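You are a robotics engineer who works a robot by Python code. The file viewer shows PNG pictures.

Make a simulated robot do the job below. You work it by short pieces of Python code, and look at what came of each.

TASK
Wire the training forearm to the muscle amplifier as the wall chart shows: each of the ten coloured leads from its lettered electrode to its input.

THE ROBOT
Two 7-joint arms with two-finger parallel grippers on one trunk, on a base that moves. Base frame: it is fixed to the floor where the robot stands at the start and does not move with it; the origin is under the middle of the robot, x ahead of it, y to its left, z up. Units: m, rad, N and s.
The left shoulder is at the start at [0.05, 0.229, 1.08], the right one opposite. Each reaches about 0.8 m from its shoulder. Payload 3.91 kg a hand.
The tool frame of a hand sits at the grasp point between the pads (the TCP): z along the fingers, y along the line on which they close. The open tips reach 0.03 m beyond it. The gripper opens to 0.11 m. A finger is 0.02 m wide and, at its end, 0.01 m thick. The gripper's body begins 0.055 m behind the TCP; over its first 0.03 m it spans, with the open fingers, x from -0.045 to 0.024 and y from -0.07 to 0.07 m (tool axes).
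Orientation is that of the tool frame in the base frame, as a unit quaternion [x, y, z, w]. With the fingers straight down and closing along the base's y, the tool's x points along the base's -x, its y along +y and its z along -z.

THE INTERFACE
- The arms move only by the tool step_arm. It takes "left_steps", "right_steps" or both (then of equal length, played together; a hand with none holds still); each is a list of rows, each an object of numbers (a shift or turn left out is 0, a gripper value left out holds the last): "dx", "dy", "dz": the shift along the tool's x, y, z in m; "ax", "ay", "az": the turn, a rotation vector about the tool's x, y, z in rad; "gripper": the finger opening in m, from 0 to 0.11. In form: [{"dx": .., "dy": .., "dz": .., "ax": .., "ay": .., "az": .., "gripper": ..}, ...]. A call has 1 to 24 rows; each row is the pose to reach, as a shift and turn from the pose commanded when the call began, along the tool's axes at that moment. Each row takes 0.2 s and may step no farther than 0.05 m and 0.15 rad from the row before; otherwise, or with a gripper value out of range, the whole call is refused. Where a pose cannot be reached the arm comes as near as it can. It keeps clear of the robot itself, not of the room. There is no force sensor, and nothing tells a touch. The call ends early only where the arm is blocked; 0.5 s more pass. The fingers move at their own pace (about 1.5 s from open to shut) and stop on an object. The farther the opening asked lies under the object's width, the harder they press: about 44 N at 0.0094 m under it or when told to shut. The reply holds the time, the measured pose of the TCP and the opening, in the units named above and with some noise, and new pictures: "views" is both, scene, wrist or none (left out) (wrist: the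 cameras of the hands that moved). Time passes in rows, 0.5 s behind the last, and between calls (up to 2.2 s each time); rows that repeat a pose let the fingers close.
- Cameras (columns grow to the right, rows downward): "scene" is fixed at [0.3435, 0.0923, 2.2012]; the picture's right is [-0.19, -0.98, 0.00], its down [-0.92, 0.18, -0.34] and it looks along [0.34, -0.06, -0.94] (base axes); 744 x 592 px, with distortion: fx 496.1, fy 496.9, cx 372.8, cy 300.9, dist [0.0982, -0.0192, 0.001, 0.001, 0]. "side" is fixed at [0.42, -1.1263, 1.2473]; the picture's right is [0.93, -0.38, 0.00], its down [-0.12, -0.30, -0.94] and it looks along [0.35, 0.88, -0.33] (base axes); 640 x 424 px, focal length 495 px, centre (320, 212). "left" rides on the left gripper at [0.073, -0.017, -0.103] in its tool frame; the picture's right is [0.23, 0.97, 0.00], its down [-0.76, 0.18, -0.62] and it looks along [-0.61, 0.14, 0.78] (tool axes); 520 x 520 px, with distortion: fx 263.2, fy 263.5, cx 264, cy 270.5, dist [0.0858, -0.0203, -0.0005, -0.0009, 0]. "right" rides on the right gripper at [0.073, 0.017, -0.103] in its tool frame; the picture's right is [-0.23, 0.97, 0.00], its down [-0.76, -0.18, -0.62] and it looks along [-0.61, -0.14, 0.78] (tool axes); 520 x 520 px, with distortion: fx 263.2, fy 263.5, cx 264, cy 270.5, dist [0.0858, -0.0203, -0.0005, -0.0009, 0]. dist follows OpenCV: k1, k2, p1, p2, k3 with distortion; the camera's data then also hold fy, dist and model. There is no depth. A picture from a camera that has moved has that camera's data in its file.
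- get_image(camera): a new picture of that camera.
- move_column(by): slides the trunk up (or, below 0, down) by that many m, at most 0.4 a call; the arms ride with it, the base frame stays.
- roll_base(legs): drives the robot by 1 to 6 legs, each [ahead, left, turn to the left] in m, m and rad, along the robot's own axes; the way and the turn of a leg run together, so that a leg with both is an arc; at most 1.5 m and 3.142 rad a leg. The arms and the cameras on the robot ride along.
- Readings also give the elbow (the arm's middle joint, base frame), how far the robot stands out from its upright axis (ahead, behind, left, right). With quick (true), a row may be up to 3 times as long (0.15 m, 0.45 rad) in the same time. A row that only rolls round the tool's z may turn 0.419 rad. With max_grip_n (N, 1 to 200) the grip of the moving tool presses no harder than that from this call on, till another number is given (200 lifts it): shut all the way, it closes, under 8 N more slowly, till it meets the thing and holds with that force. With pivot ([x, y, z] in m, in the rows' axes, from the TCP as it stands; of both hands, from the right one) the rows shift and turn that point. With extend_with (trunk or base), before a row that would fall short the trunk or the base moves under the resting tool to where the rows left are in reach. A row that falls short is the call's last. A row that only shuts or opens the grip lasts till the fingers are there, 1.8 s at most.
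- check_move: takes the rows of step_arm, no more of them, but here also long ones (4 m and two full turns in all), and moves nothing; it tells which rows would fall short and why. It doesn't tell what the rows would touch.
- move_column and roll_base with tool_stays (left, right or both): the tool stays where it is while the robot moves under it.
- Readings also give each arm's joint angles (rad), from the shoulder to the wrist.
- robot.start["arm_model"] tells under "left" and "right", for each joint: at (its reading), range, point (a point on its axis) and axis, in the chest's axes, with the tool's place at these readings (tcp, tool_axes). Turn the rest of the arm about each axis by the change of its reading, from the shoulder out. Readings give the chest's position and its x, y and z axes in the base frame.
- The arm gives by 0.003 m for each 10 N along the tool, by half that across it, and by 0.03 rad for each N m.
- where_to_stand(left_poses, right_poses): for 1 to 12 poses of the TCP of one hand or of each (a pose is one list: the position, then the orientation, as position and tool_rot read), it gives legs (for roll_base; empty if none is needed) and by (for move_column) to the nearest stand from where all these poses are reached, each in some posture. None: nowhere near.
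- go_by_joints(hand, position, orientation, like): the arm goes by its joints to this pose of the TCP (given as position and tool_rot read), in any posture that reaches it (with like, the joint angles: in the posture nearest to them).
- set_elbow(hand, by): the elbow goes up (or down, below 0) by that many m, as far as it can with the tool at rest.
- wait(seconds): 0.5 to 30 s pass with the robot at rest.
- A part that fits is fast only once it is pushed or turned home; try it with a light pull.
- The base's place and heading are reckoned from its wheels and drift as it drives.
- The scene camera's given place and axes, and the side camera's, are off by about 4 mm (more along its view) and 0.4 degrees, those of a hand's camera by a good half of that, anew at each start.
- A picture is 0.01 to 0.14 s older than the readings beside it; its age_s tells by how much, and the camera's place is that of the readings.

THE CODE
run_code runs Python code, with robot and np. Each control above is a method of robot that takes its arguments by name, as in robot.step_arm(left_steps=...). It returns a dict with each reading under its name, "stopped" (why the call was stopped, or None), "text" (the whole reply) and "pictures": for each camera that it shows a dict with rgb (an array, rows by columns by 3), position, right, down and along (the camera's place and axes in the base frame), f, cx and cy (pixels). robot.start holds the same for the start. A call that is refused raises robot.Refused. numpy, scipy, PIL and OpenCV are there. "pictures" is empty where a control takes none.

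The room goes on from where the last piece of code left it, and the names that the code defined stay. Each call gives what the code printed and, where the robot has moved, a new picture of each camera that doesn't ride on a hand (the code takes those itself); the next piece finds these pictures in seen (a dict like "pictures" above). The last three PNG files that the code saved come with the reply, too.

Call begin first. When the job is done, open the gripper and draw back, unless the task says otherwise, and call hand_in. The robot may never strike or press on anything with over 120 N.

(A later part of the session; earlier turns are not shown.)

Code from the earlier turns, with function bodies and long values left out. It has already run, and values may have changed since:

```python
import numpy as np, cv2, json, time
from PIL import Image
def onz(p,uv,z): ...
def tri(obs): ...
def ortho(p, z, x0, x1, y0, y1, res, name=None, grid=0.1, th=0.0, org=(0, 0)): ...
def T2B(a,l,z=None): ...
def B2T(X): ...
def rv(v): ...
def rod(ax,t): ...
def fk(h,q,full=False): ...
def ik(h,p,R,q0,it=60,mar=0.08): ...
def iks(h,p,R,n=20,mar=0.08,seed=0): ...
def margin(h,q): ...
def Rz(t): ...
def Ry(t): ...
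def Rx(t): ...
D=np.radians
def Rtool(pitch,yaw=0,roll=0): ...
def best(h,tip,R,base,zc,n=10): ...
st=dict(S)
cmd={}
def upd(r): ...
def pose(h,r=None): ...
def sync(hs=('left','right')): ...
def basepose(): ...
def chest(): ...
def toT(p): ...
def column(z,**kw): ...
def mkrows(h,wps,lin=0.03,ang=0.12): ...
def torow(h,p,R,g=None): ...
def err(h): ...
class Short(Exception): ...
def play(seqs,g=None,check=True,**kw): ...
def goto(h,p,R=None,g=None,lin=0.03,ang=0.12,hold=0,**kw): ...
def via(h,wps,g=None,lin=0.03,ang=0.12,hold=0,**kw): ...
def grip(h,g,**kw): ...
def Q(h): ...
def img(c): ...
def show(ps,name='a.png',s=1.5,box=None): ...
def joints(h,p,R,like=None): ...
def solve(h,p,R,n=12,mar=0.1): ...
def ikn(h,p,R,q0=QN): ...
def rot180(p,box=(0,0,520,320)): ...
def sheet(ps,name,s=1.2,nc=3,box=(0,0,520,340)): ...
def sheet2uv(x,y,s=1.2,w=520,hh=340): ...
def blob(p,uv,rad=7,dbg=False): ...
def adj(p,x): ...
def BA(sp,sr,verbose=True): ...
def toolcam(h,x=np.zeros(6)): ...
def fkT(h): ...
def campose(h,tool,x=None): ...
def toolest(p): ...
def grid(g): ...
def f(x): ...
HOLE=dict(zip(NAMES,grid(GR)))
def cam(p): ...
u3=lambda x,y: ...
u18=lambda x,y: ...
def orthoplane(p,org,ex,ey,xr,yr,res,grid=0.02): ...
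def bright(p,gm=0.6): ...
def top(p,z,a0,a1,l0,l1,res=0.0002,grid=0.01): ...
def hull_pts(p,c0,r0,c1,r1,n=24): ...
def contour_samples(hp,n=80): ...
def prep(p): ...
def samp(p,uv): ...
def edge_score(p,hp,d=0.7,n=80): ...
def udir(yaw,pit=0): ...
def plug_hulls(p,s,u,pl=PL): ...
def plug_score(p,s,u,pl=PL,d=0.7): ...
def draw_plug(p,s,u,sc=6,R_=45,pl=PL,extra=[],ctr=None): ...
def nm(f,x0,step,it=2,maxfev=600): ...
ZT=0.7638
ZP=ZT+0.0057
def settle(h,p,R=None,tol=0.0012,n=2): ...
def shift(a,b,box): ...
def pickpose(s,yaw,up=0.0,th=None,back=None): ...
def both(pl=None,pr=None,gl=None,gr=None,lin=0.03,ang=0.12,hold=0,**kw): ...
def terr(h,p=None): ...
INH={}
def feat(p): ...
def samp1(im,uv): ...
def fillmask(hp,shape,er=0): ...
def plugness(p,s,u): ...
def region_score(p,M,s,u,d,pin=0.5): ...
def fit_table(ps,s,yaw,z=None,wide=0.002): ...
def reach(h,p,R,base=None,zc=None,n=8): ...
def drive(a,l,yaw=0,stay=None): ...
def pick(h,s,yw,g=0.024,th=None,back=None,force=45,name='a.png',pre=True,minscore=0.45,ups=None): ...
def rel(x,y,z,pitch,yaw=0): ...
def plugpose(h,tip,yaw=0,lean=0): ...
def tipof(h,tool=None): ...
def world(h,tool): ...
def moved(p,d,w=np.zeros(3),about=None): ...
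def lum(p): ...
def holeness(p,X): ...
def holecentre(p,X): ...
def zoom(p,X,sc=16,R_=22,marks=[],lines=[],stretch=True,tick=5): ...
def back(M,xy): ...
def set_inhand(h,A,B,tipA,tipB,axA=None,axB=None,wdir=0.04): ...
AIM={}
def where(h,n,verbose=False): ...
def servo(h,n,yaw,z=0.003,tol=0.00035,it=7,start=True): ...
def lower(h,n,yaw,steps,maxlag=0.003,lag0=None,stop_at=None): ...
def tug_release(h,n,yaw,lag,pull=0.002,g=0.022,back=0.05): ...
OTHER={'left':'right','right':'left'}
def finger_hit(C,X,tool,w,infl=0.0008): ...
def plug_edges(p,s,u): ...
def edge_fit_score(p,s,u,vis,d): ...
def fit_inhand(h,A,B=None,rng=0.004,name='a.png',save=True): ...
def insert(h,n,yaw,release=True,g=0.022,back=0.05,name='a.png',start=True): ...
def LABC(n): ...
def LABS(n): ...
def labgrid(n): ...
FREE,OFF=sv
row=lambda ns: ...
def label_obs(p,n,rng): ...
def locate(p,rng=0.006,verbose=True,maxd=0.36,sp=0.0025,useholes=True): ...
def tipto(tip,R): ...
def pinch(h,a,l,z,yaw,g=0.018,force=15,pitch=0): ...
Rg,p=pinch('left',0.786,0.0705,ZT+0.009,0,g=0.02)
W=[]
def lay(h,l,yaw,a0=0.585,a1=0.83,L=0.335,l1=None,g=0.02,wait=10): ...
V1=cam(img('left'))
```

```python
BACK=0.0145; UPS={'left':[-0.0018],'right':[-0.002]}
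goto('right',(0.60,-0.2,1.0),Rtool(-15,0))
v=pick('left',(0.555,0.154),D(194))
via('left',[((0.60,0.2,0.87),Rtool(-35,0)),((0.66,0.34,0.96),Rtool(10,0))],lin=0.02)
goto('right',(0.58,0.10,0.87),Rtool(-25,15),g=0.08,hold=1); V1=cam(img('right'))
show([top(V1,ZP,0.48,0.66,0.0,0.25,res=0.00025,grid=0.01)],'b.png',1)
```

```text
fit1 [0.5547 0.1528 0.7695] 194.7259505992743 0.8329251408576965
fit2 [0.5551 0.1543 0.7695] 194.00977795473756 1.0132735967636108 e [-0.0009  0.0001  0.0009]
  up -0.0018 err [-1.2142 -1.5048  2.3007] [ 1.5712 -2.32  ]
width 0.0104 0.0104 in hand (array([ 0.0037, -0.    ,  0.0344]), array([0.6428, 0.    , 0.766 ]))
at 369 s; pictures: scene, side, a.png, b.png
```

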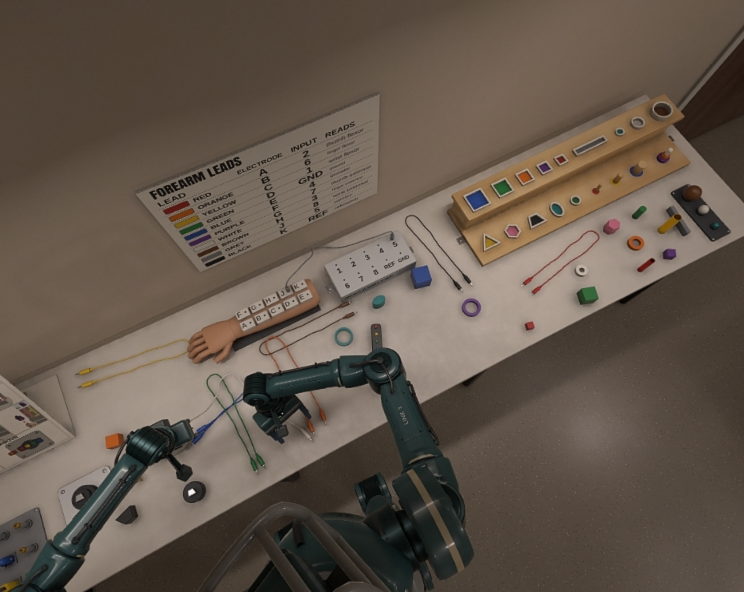

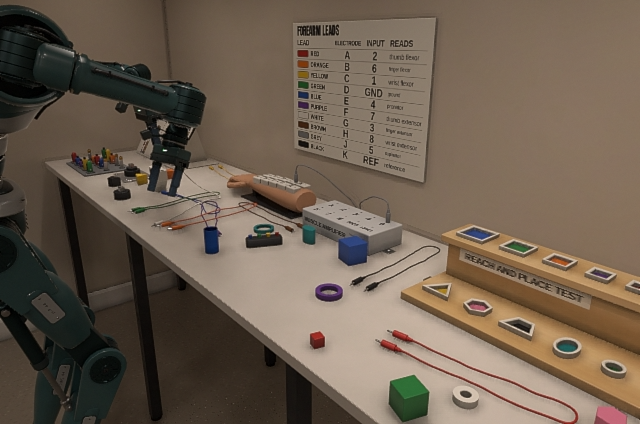

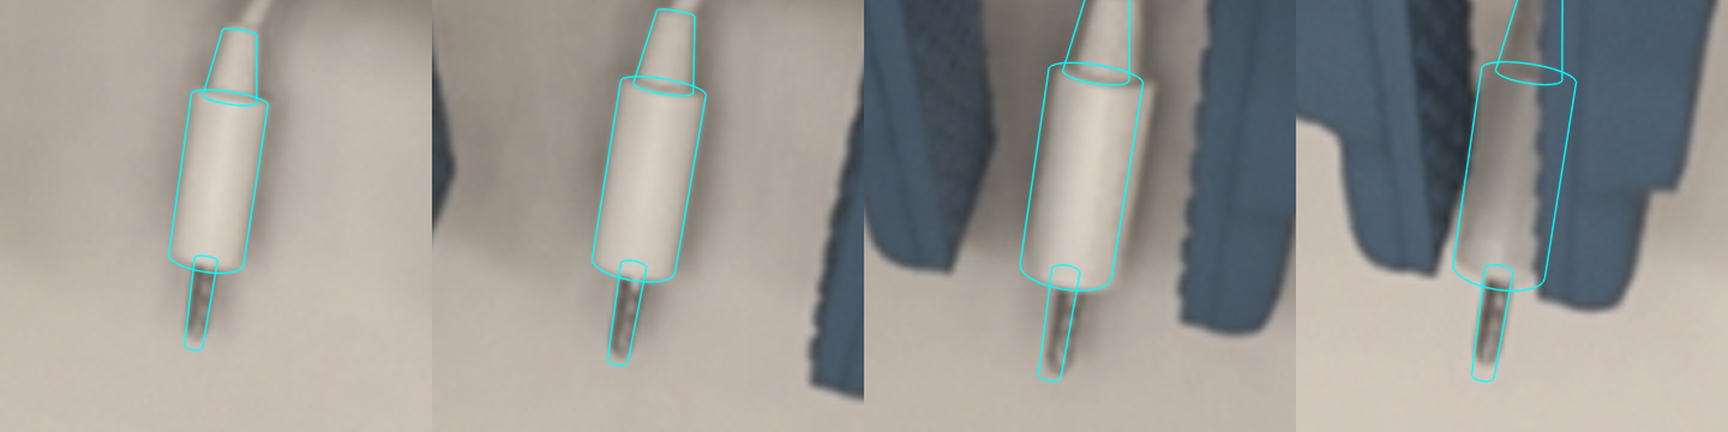

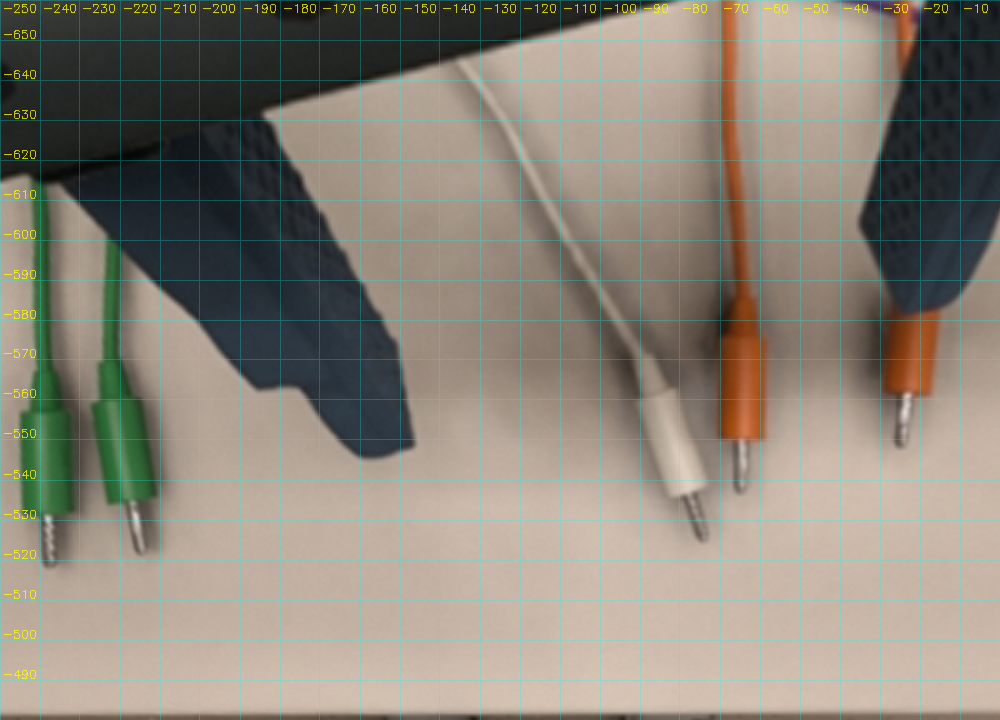

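```python
goto('right',(0.58,0.06,0.87),Rtool(-25,15),g=0.08)
W=[]
for p in [(0.64,0.36,1.06),(0.64,0.38,1.11),(0.64,0.39,1.135)]:
    goto('left',p,lin=0.012,hold=1); V1=cam(img('right')); W.append(top(V1,ZP,0.50,0.66,0.04,0.2,res=0.0003,grid=0.02))
show(W,'a.png',1)
```

```text
at 375 s; pictures: scene, side, a.png
```

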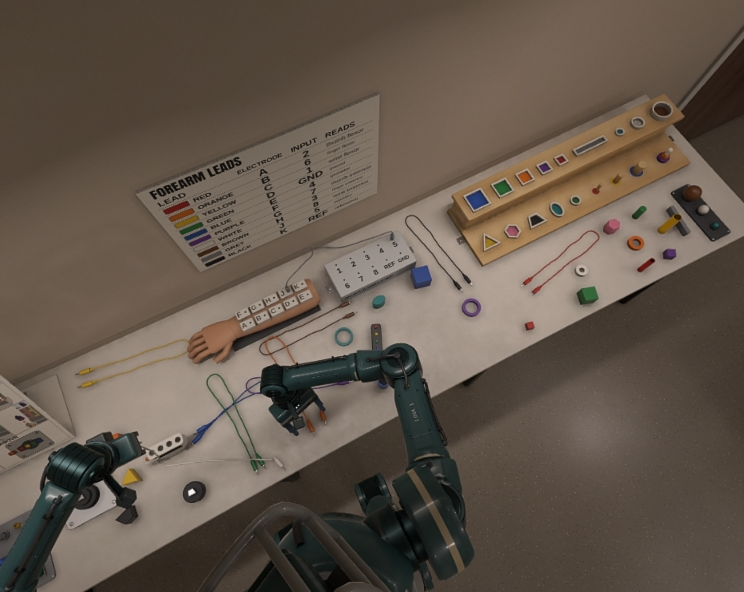

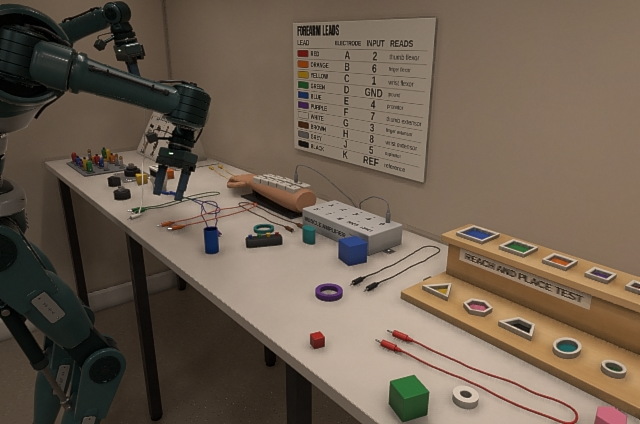

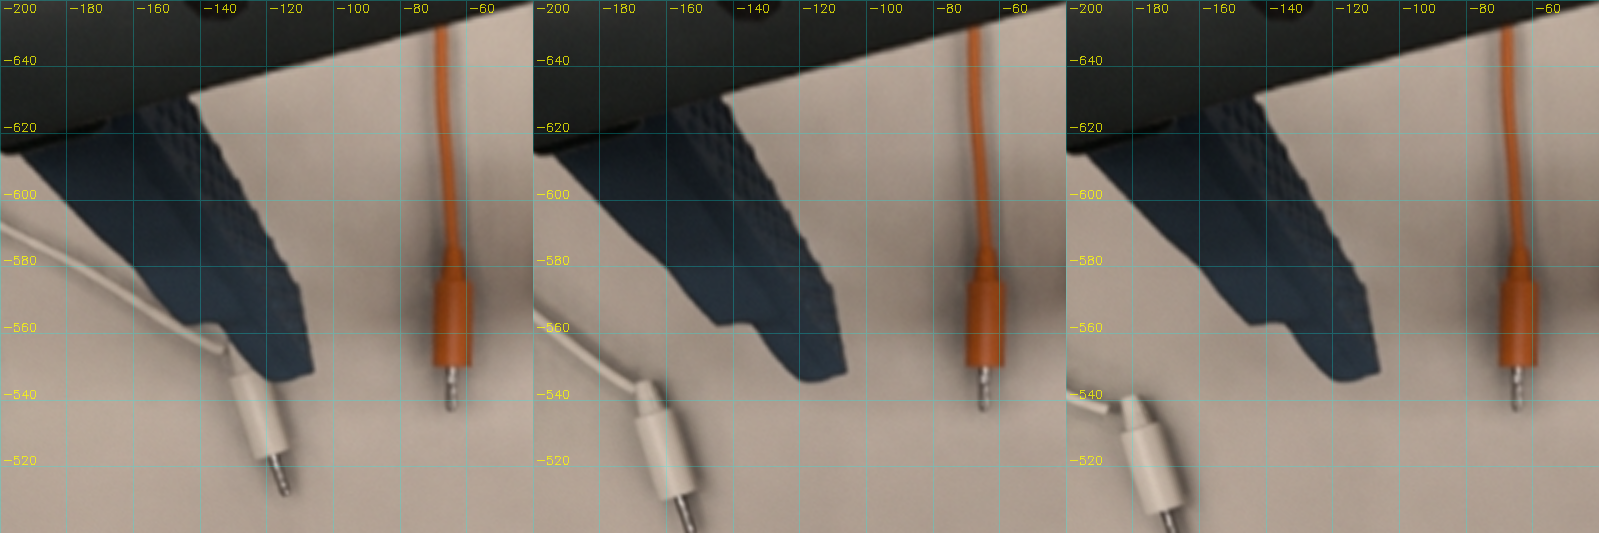

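```python
goto('left',(0.72,0.33,1.03),lin=0.012,hold=4)
goto('right',(0.56,0.13,0.87),Rtool(-25,15),g=0.08,hold=2); V1=cam(img('right'))
show([top(V1,ZP,0.46,0.64,0.03,0.28,res=0.00025,grid=0.01)],'b.png',1)
```

```text
at 381 s; pictures: scene, side, b.png
```

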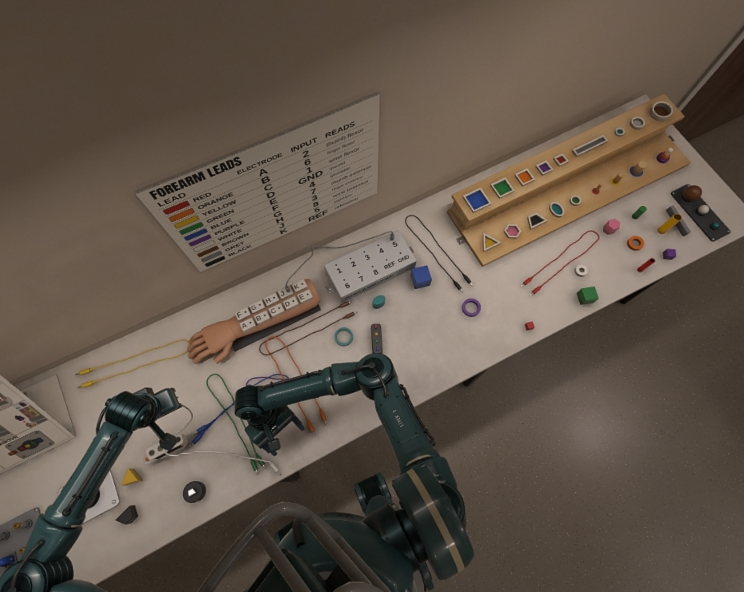

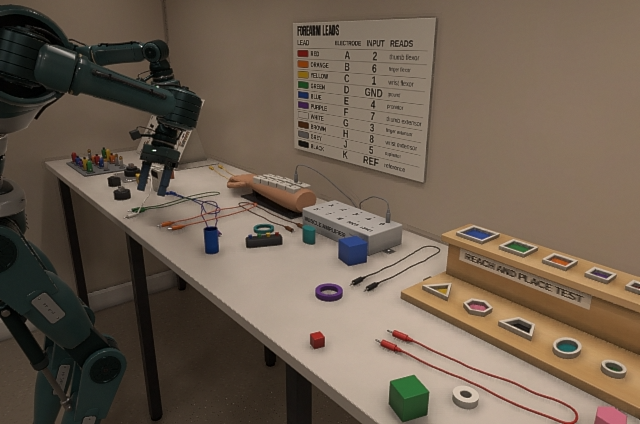

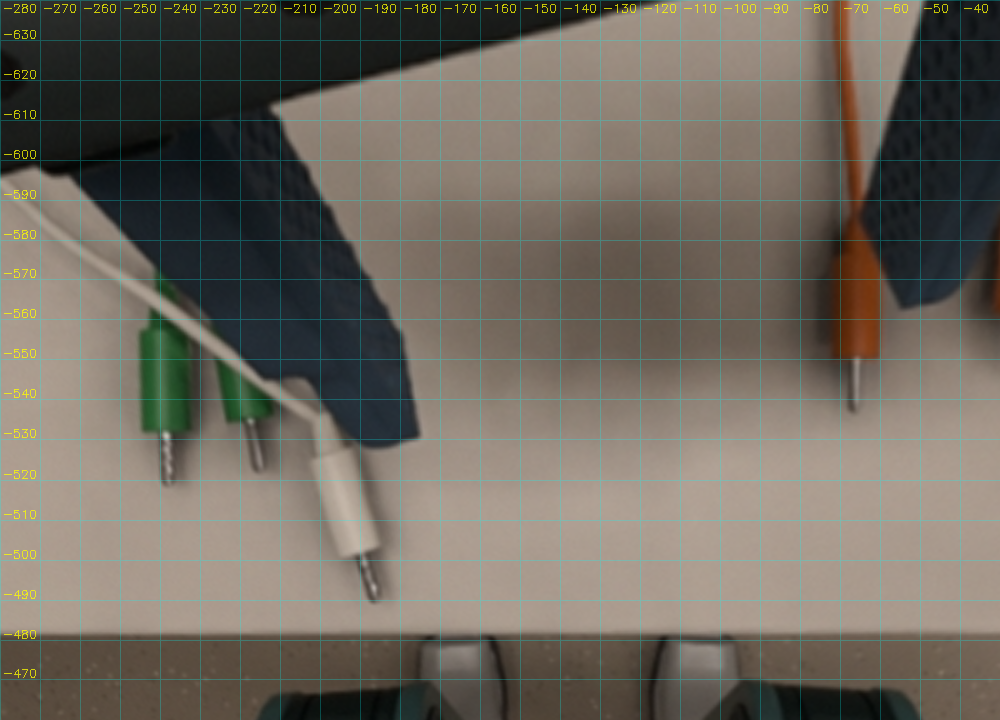

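```python
goto('right',(0.56,-0.06,0.90),Rtool(0,70),g=0.11)
W=[]
for p in [(0.76,0.22,1.06),(0.82,0.14,1.08),(0.84,0.14,1.10),(0.80,0.17,0.95)]:
    goto('left',p,lin=0.012,hold=2); V1=cam(img('right')); W.append(top(V1,ZP,0.46,0.70,0.03,0.28,res=0.0006,grid=0.02))
show(W,'a.png',1)
```

```text
at 394 s; pictures: scene, side, a.png
```

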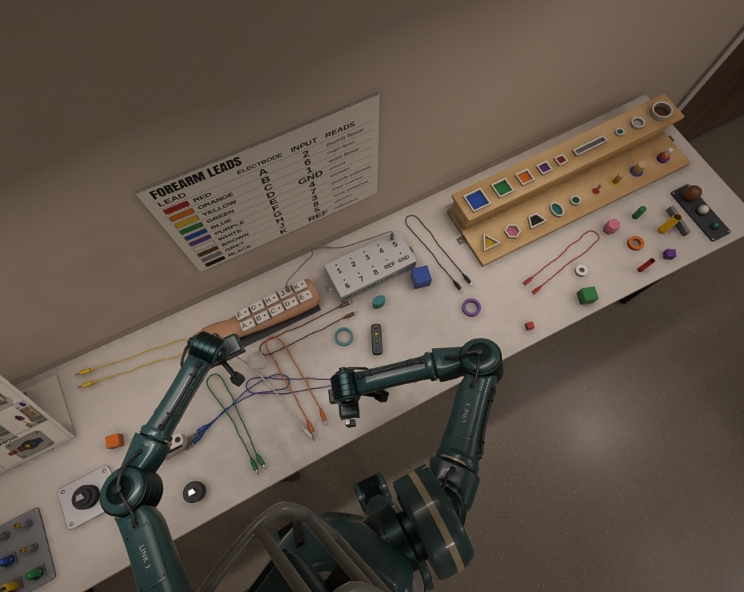

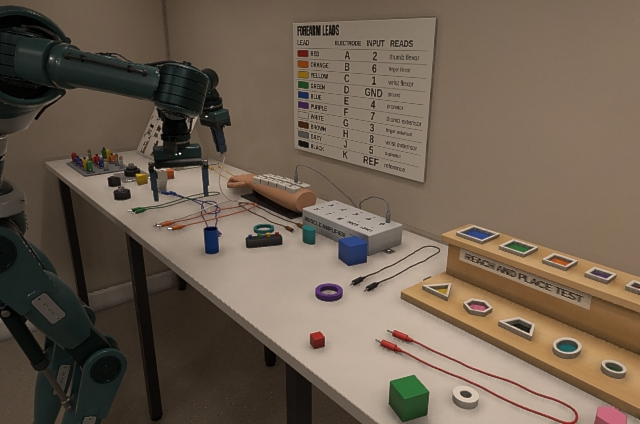

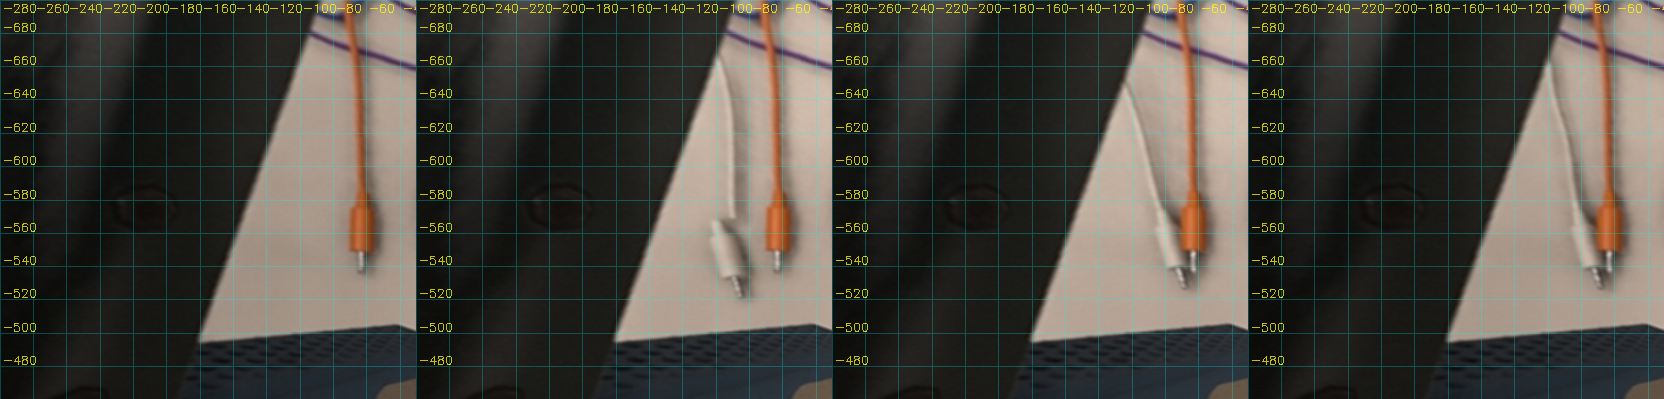

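```python
goto('left',(0.72,0.32,0.96),lin=0.015)
goto('right',(0.56,0.07,0.90),Rtool(-20,20),g=0.11,hold=1)
W=[]
def whitepos(V):
    a=top(V,ZP,0.50,0.56,0.06,0.2,res=0.001,grid=0).astype(float).mean(2); return a
for p in [(0.71,0.33,1.0),(0.70,0.335,1.03),(0.69,0.34,1.05)]:
    goto('left',p,lin=0.008,hold=4); V1=cam(img('right')); W.append(top(V1,ZP,0.46,0.66,0.03,0.24,res=0.0004,grid=0.02))
show(W,'a.png',1)
```

```text
at 404 s; pictures: scene, side, a.png
```

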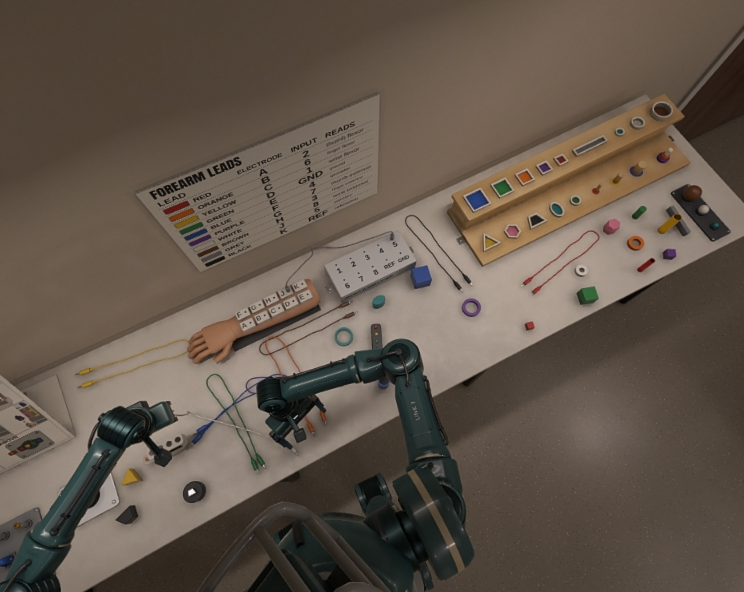

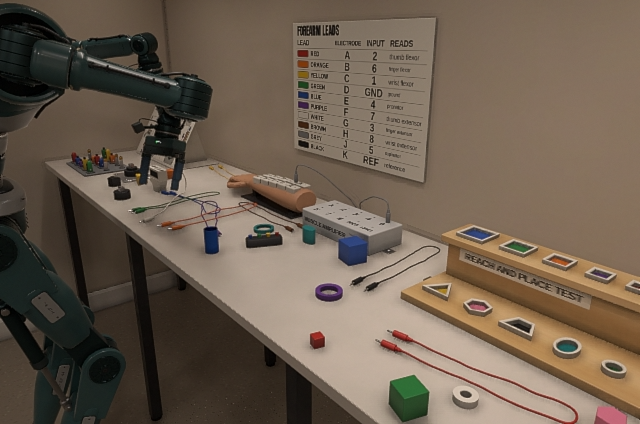

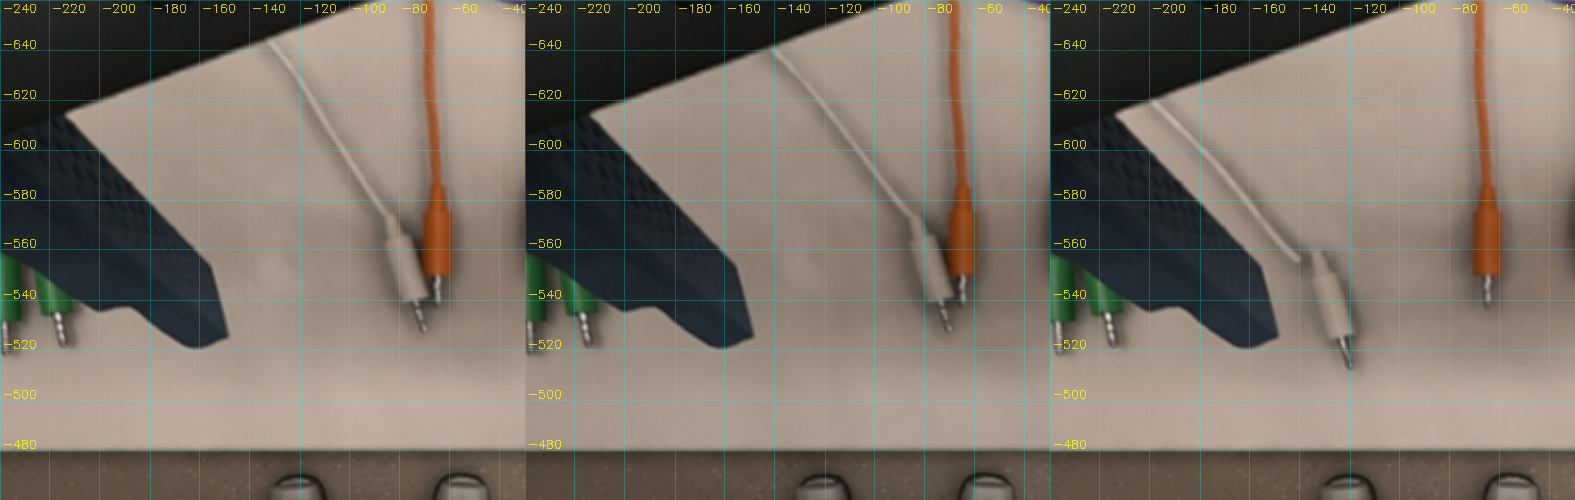

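```python
goto('left',(0.72,0.33,0.94),lin=0.025,hold=6)
V1=cam(img('right'))
show([top(V1,ZP,0.46,0.64,0.03,0.28,res=0.00025,grid=0.01)],'b.png',1)
```

```text
at 407 s; pictures: scene, side, b.png
```

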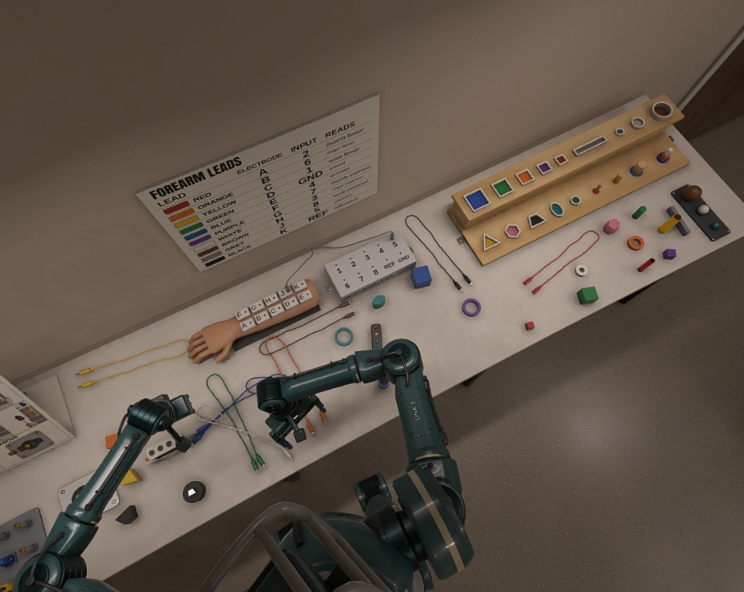

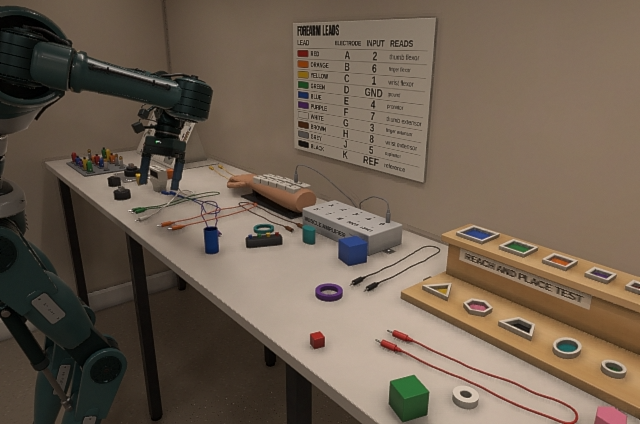

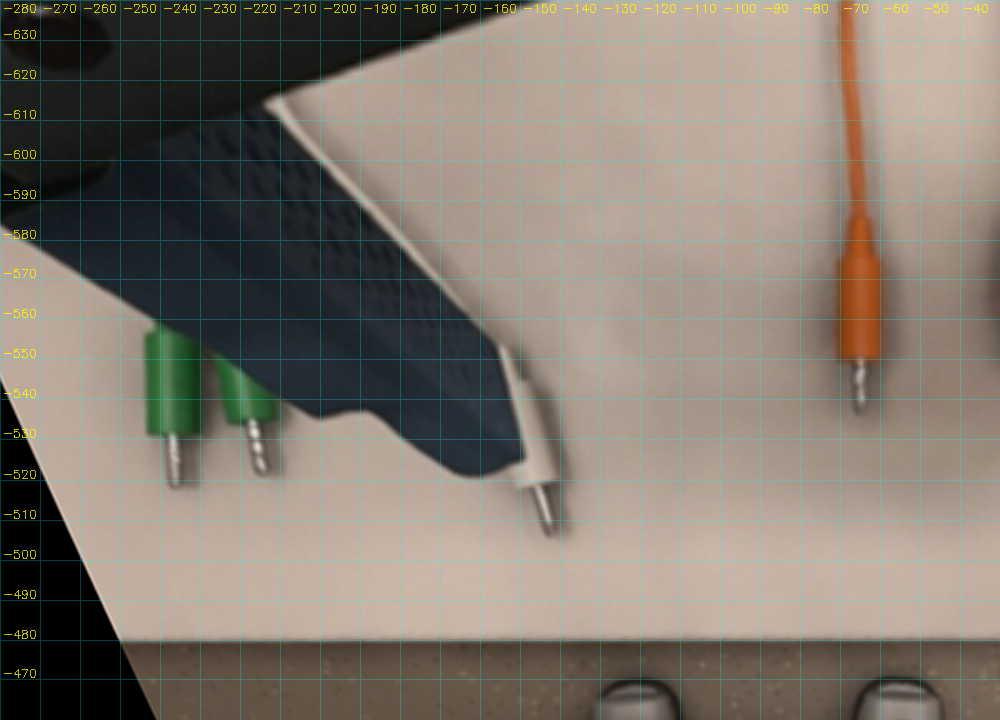

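```python
_pick=pick
def pick(h,s,yw,g=0.024,**kw):
    grip(h,g); return _pick(h,s,yw,g=g,**kw)
goto('left',(0.76,0.36,0.94),Rtool(10,0),lin=0.015)
goto('right',(0.56,0.02,0.92),Rtool(-25,15))
drive(0.205,0.21,0,stay='left')
print(reach('right',*pickpose((0.519,0.146),D(197),0)))
v=pick('right',(0.519,0.146),D(197))
```

```text
base [0.2044 0.2088 0.0023] 1.2192
[ 1.13  0.   -1.98  0.86  1.98 -1.7   0.57]
fit1 [0.52   0.1479 0.7695] 197.63970737250628 1.057292103767395
fit2 [0.5192 0.1485 0.7695] 197.9581607881951 0.8754409551620483 e [ 0.0021 -0.0017  0.0001]
  up -0.002 err [ 3.0931  1.2453 -0.0116] [-2.9228 -4.7473]
width 0.0106 0.0106 in hand (array([0.0037, 0.    , 0.0344]), array([0.6428, 0.    , 0.766 ]))
at 419 s; pictures: scene, side, a.png
```

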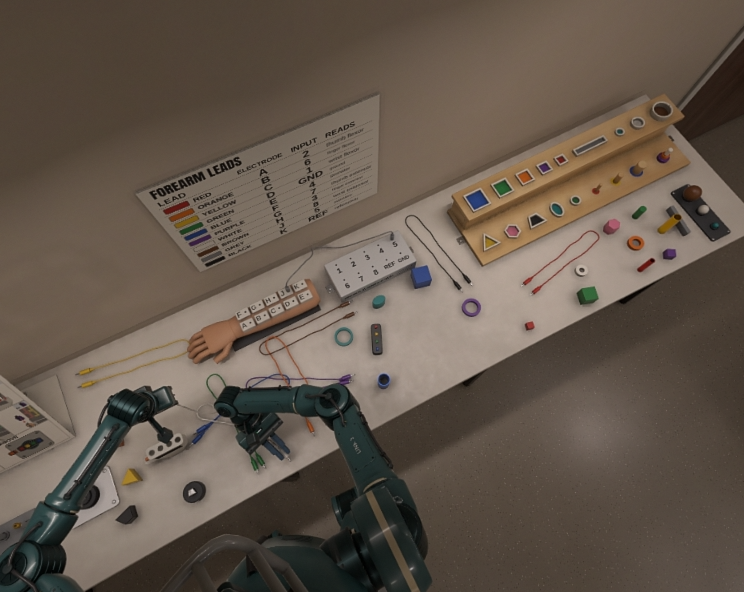

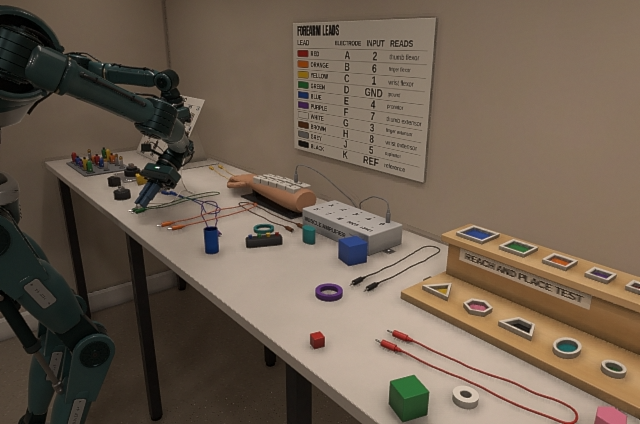

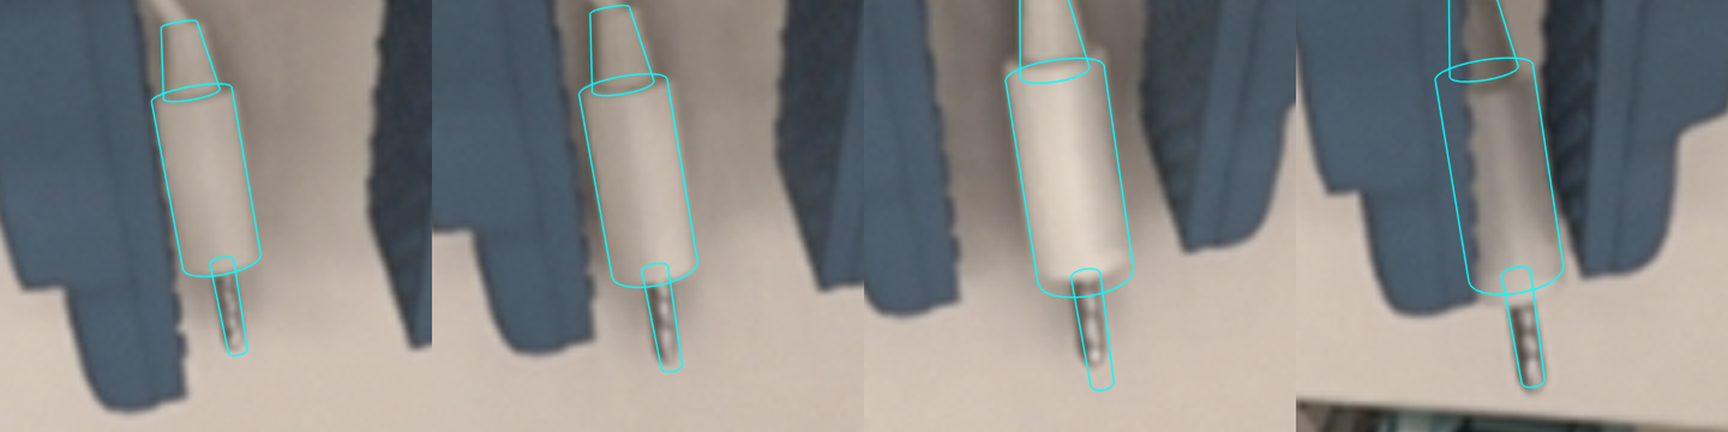

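```python
def nominal(h):
    s,u=INH[h]; INH[h]=(s+np.array([0,0,0.002]),u)
def carry(l,a=0.255,z=1.10,via_a=0.2):
    both(rel(0.47,0.17,z,30),rel(0.47,-0.17,z,30),lin=0.02,ang=0.08)
    b=basepose()
    if abs(b[2])>0.05: drive(min(b[0],via_a),b[1],0)
    if b[1]>-0.02 or b[1]<-0.36: drive(min(b[0],via_a),l,0)
    drive(a,l,0)
def anchor(h='left'):
    global OFF
    p=locate(cam(img(h)),rng=0.016,sp=0.015); X=p['tool'][0]; OFF=cam(img(h))['tool'][0]-X; OFF[2]=0; print('OFF',OFF)
goto('right',(0.58,0.10,0.93),Rtool(-15,10),lin=0.02)
both(((0.72,0.36,1.08),Rtool(20,0)),((0.64,0.06,1.08),Rtool(20,0)),lin=0.02)
carry(-0.13)
for h in INH: nominal(h)
both(plugpose('left',(0.97,0.06,1.09),0),plugpose('right',(0.97,-0.32,1.09),0),lin=0.02,hold=3)
both(plugpose('left',(0.985,0.06,0.90),0),plugpose('right',(0.985,-0.32,0.89),0),lin=0.015,hold=1)
goto('left',*plugpose('left',HOLE['G']+[0,0,0.03],-10),lin=0.012,hold=1)
anchor('left')
show([rot180(img('left')),rot180(img('right'))],'a.png',1.7)
```

```text
base [ 0.2009 -0.1447  0.0043] 1.2263
base [ 0.2526 -0.1308  0.0063] 1.2253
  locate left LA LB LC LD LF LG LH LJ LK A B C D F G H K res 0.14 corr [1.4 3.6 0.7 0.7 1.7 5.7]
OFF [ 0.0006 -0.0067  0.    ]
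at 438 s; pictures: scene, side, a.png
```

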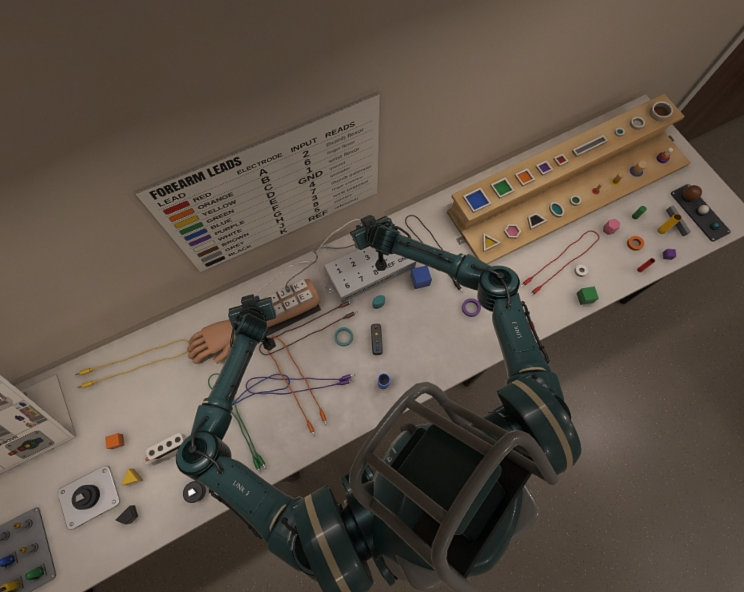

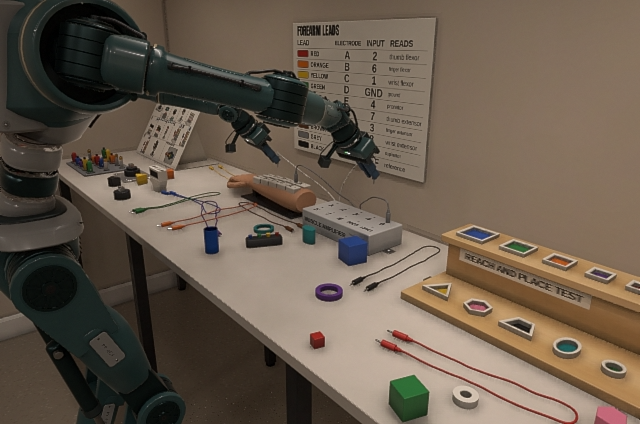

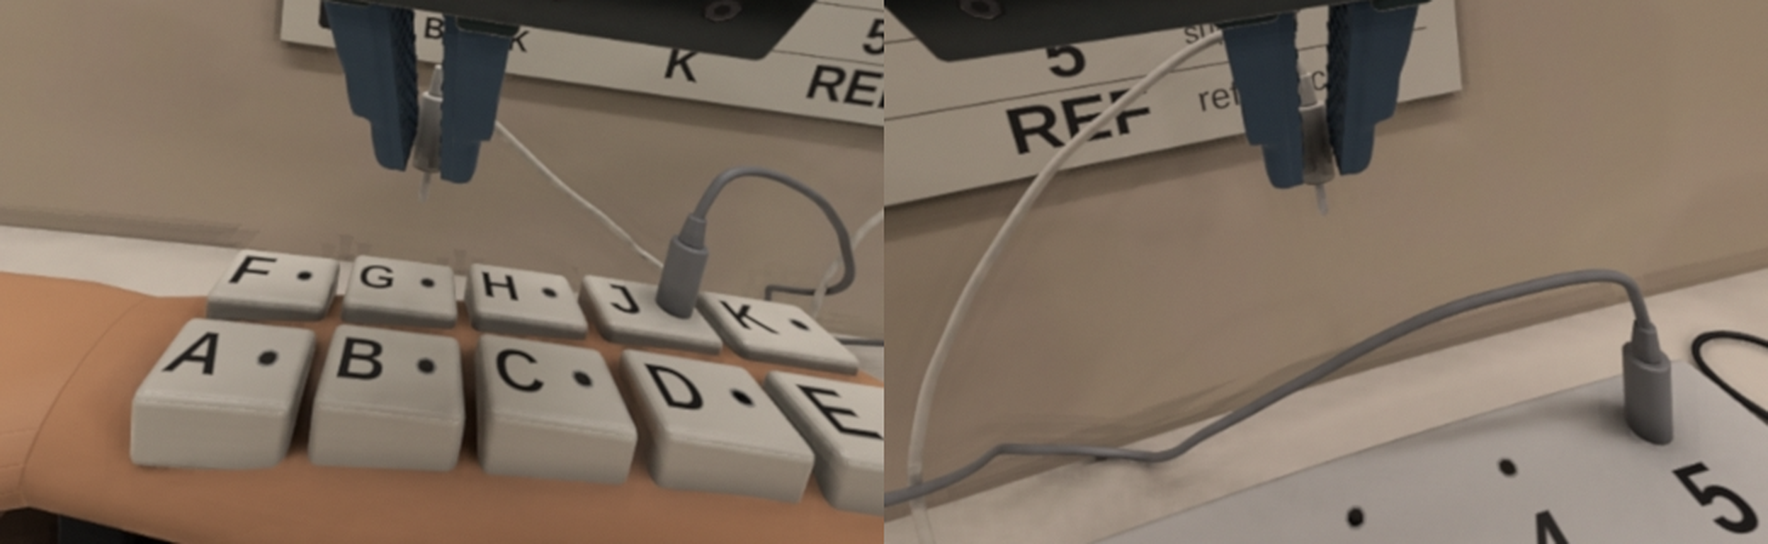

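```python
def fit_both(names=('left','right')):
    V={h:locate(cam(img(h))) for h in('left','right')}
    ims=[]
    for h in names:
        fit_inhand(h,V[h],V[OTHER[h]],rng=0.005,name='tmp.png'); ims.append(np.array(Image.open('tmp.png').resize((900,450),Image.LANCZOS)))
        s,u=INH[h]; print('  ',h,'finger clearance %.1f, grip depth %.1f'%(1000*(s-np.array([0.01,0,0.0285]))@u,-1000*np.cross(u,np.array([-0.01,0,0.0285])-s)[1]))
    show(ims,'b.png',1); show([rot180(V['left']),rot180(V['right'])],'a.png',1.7); return V
both(plugpose('left',(0.89,0.02,0.92),-20),plugpose('right',(0.90,-0.26,0.90),20),lin=0.015)
both(plugpose('left',(0.875,-0.075,0.885),-45),plugpose('right',(0.875,-0.185,0.875),45),lin=0.015,hold=2)
V=fit_both()
```

```text
locate left LC LD LE LH LJ LK L1 L2 L6 L7 C D E H K 1 6 7 res 0.41 corr [ 0.1 -0.8  0.   0.2  1.2  6.9]
  locate right L1 L2 L6 B C D E H K 1 2 6 7 res 0.29 corr [ 2.2 -1.6 -0.8  0.3 -0.7  4.9]
  in hand [ 0.832   0.2388 37.3498] angle 40.3 0.0 tip change [-2.805  0.248  0.864] score 313
   left finger clearance 0.8, grip depth 2.5
  in hand [ 3.6198 -0.3947 38.1993] angle 41.8 -0.3 tip change [ 0.271  -0.4732  1.4622] score 377
   right finger clearance 3.0, grip depth 3.7
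at 442 s; pictures: scene, side, tmp.png, b.png, a.png
```

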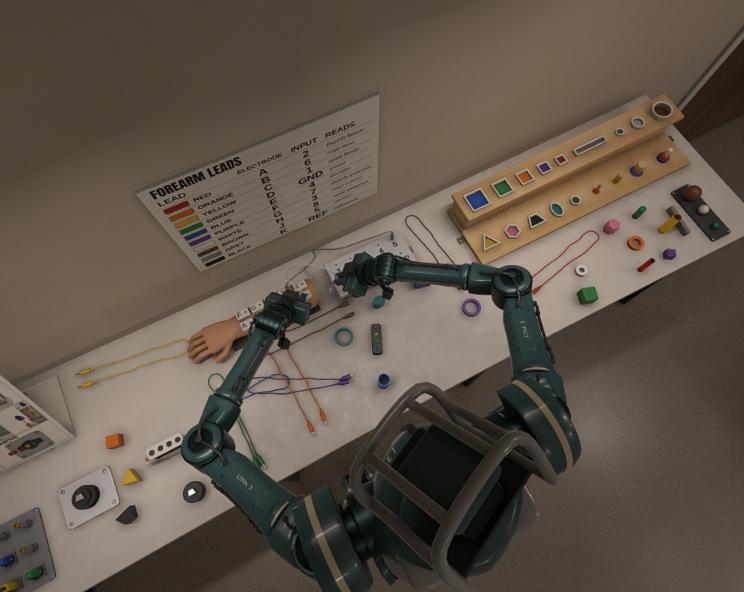

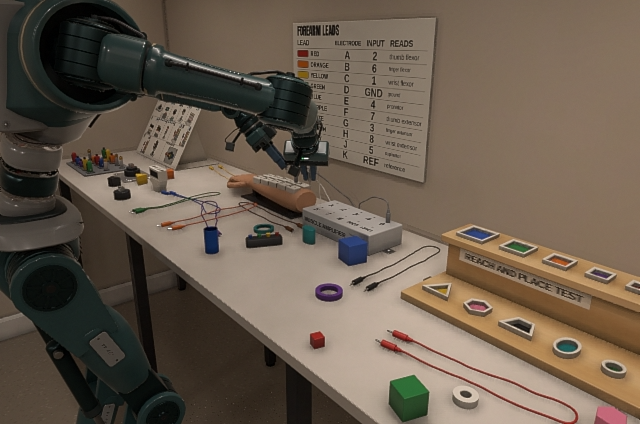

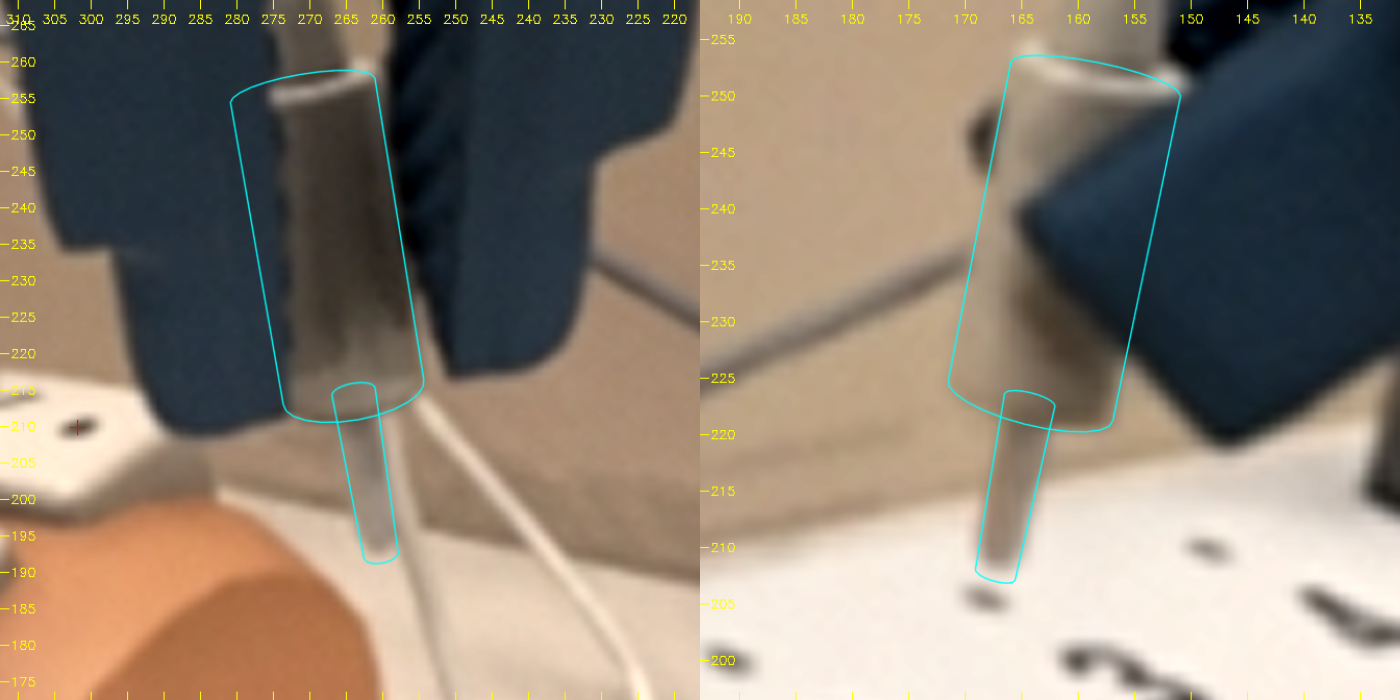

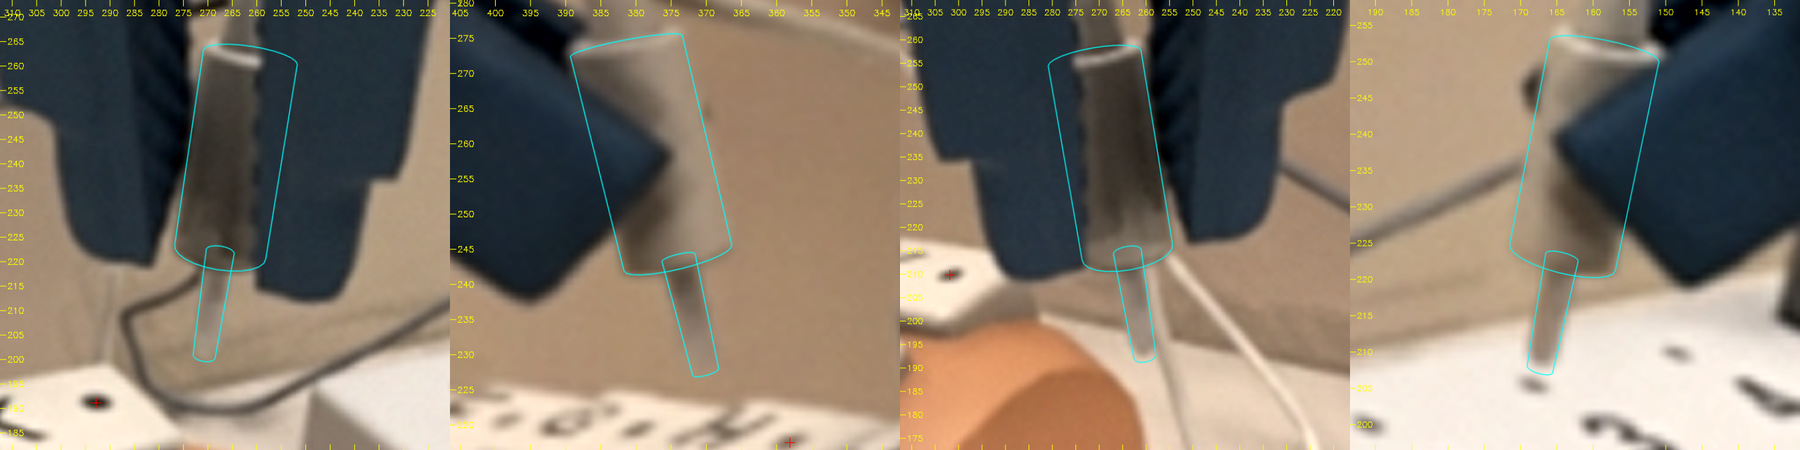

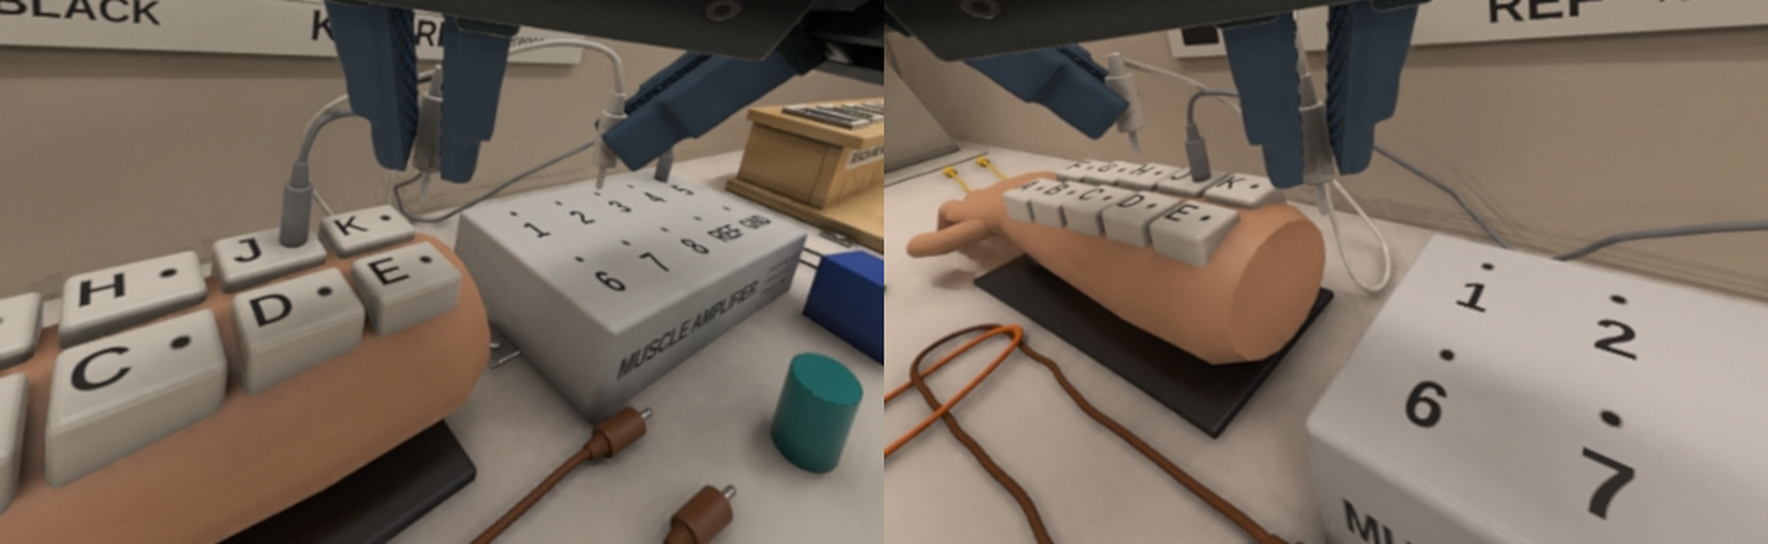

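```python
OYAW=0.0055; REF0=np.array([0.92,-0.13,0.85])
_locate=locate
def locate(p,**kw): return _locate(moved(p,np.zeros(3),np.array([0,0,OYAW]),about=REF0),**kw)
def toread(X): return REF0+Rz(-OYAW)@(np.array(X)+OFF-REF0)
def anchor(h='left'):
    global OFF,OYAW
    p0=cam(img(h)); p=locate(p0,rng=0.016,sp=0.015); OYAW+=0.5*p['corr'][5]
    OFF=moved(p0,np.zeros(3),np.array([0,0,OYAW]),about=REF0)['tool'][0]-p['tool'][0]; OFF[2]=0; print('OFF',OFF,OYAW)
def servo(h,n,yaw,z=0.003,tol=0.00035,it=8,start=True):
    if start:
        AIM[h]=toread(HOLE[n])+[0,0,z+0.002]; goto(h,*plugpose(h,AIM[h],yaw),lin=0.008,hold=1)
    for k in range(it):
        A,e,u=where(h,n); print('  servo',k,e*1000,u[:2],len(A['nobs']),n in A['obs'])
        if np.linalg.norm(e[:2])<tol+0.00004*k and abs(e[2]-z)<0.0012: break
        AIM[h]=AIM[h]-0.7*(e-[0,0,z]); goto(h,*plugpose(h,AIM[h],yaw),lin=0.005,hold=0,check=False)
    return A,e
both(plugpose('left',(0.89,0.0,0.93),-20),plugpose('right',(0.92,-0.27,0.90),15),lin=0.015)
both(plugpose('left',HOLE['G']+[0,0,0.03],-10),plugpose('right',HOLE['3']+[0,0,0.04],10),lin=0.015,hold=1)
anchor('left')
insert('left','G',-10)
```

```text
locate left LA LB LC LD LF LG LH LJ LK A B C D F G H K res 0.16 corr [ 0.1 -0.5  0.   1.8  1.8  2.7]
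OFF [ 0.0003 -0.0067  0.    ] 0.006861024333394841
  servo 0 [ 2.0894 -0.3668  5.3363] [-0.0017  0.0006] 17 True
  servo 1 [ 0.6277 -0.4089  3.4318] [-0.0022  0.0008] 17 True
  servo 2 [-0.4844 -0.4208  2.9959] [-0.0017  0.001 ] 17 True
  servo 3 [-1.1444 -0.0841  2.6503] [-0.0023  0.0009] 16 True
  servo 4 [-0.5672  0.416   2.3564] [-0.0028  0.001 ] 16 True
  servo 5 [ 0.6666 -0.9769  3.5712] [-0.0025  0.0011] 17 True
  servo 6 [0.2638 0.0543 4.7463] [-0.0018  0.0007] 17 True
  servo 7 [-0.2103  0.637   1.9841] [-0.0017  0.0005] 15 False
  tip [-0.143   0.7226  2.3052] lag [0.2147 0.1292 2.8638] w 0.0104 7
Traceback (most recent call last):
  File "code70", line 21, in <module>
    insert('left','G',-10)
    ~~~~~~^^^^^^^^^^^^^^^^
  File "code54", line 7, in insert
    AIM[h]=AIM[h]+[0,0,lag[2]+0.004]; goto(h,*plugpose(h,AIM[h],yaw),lin=0.003,check=False); FREE.add(n); show(ims,name,1); raise Short('did not enter')
                                                                                                                            ^^^^^^^^^^^^^^^^^^^^^^^^^^^^
Short: did not enter
at 452 s; pictures: scene, side, a.png
```

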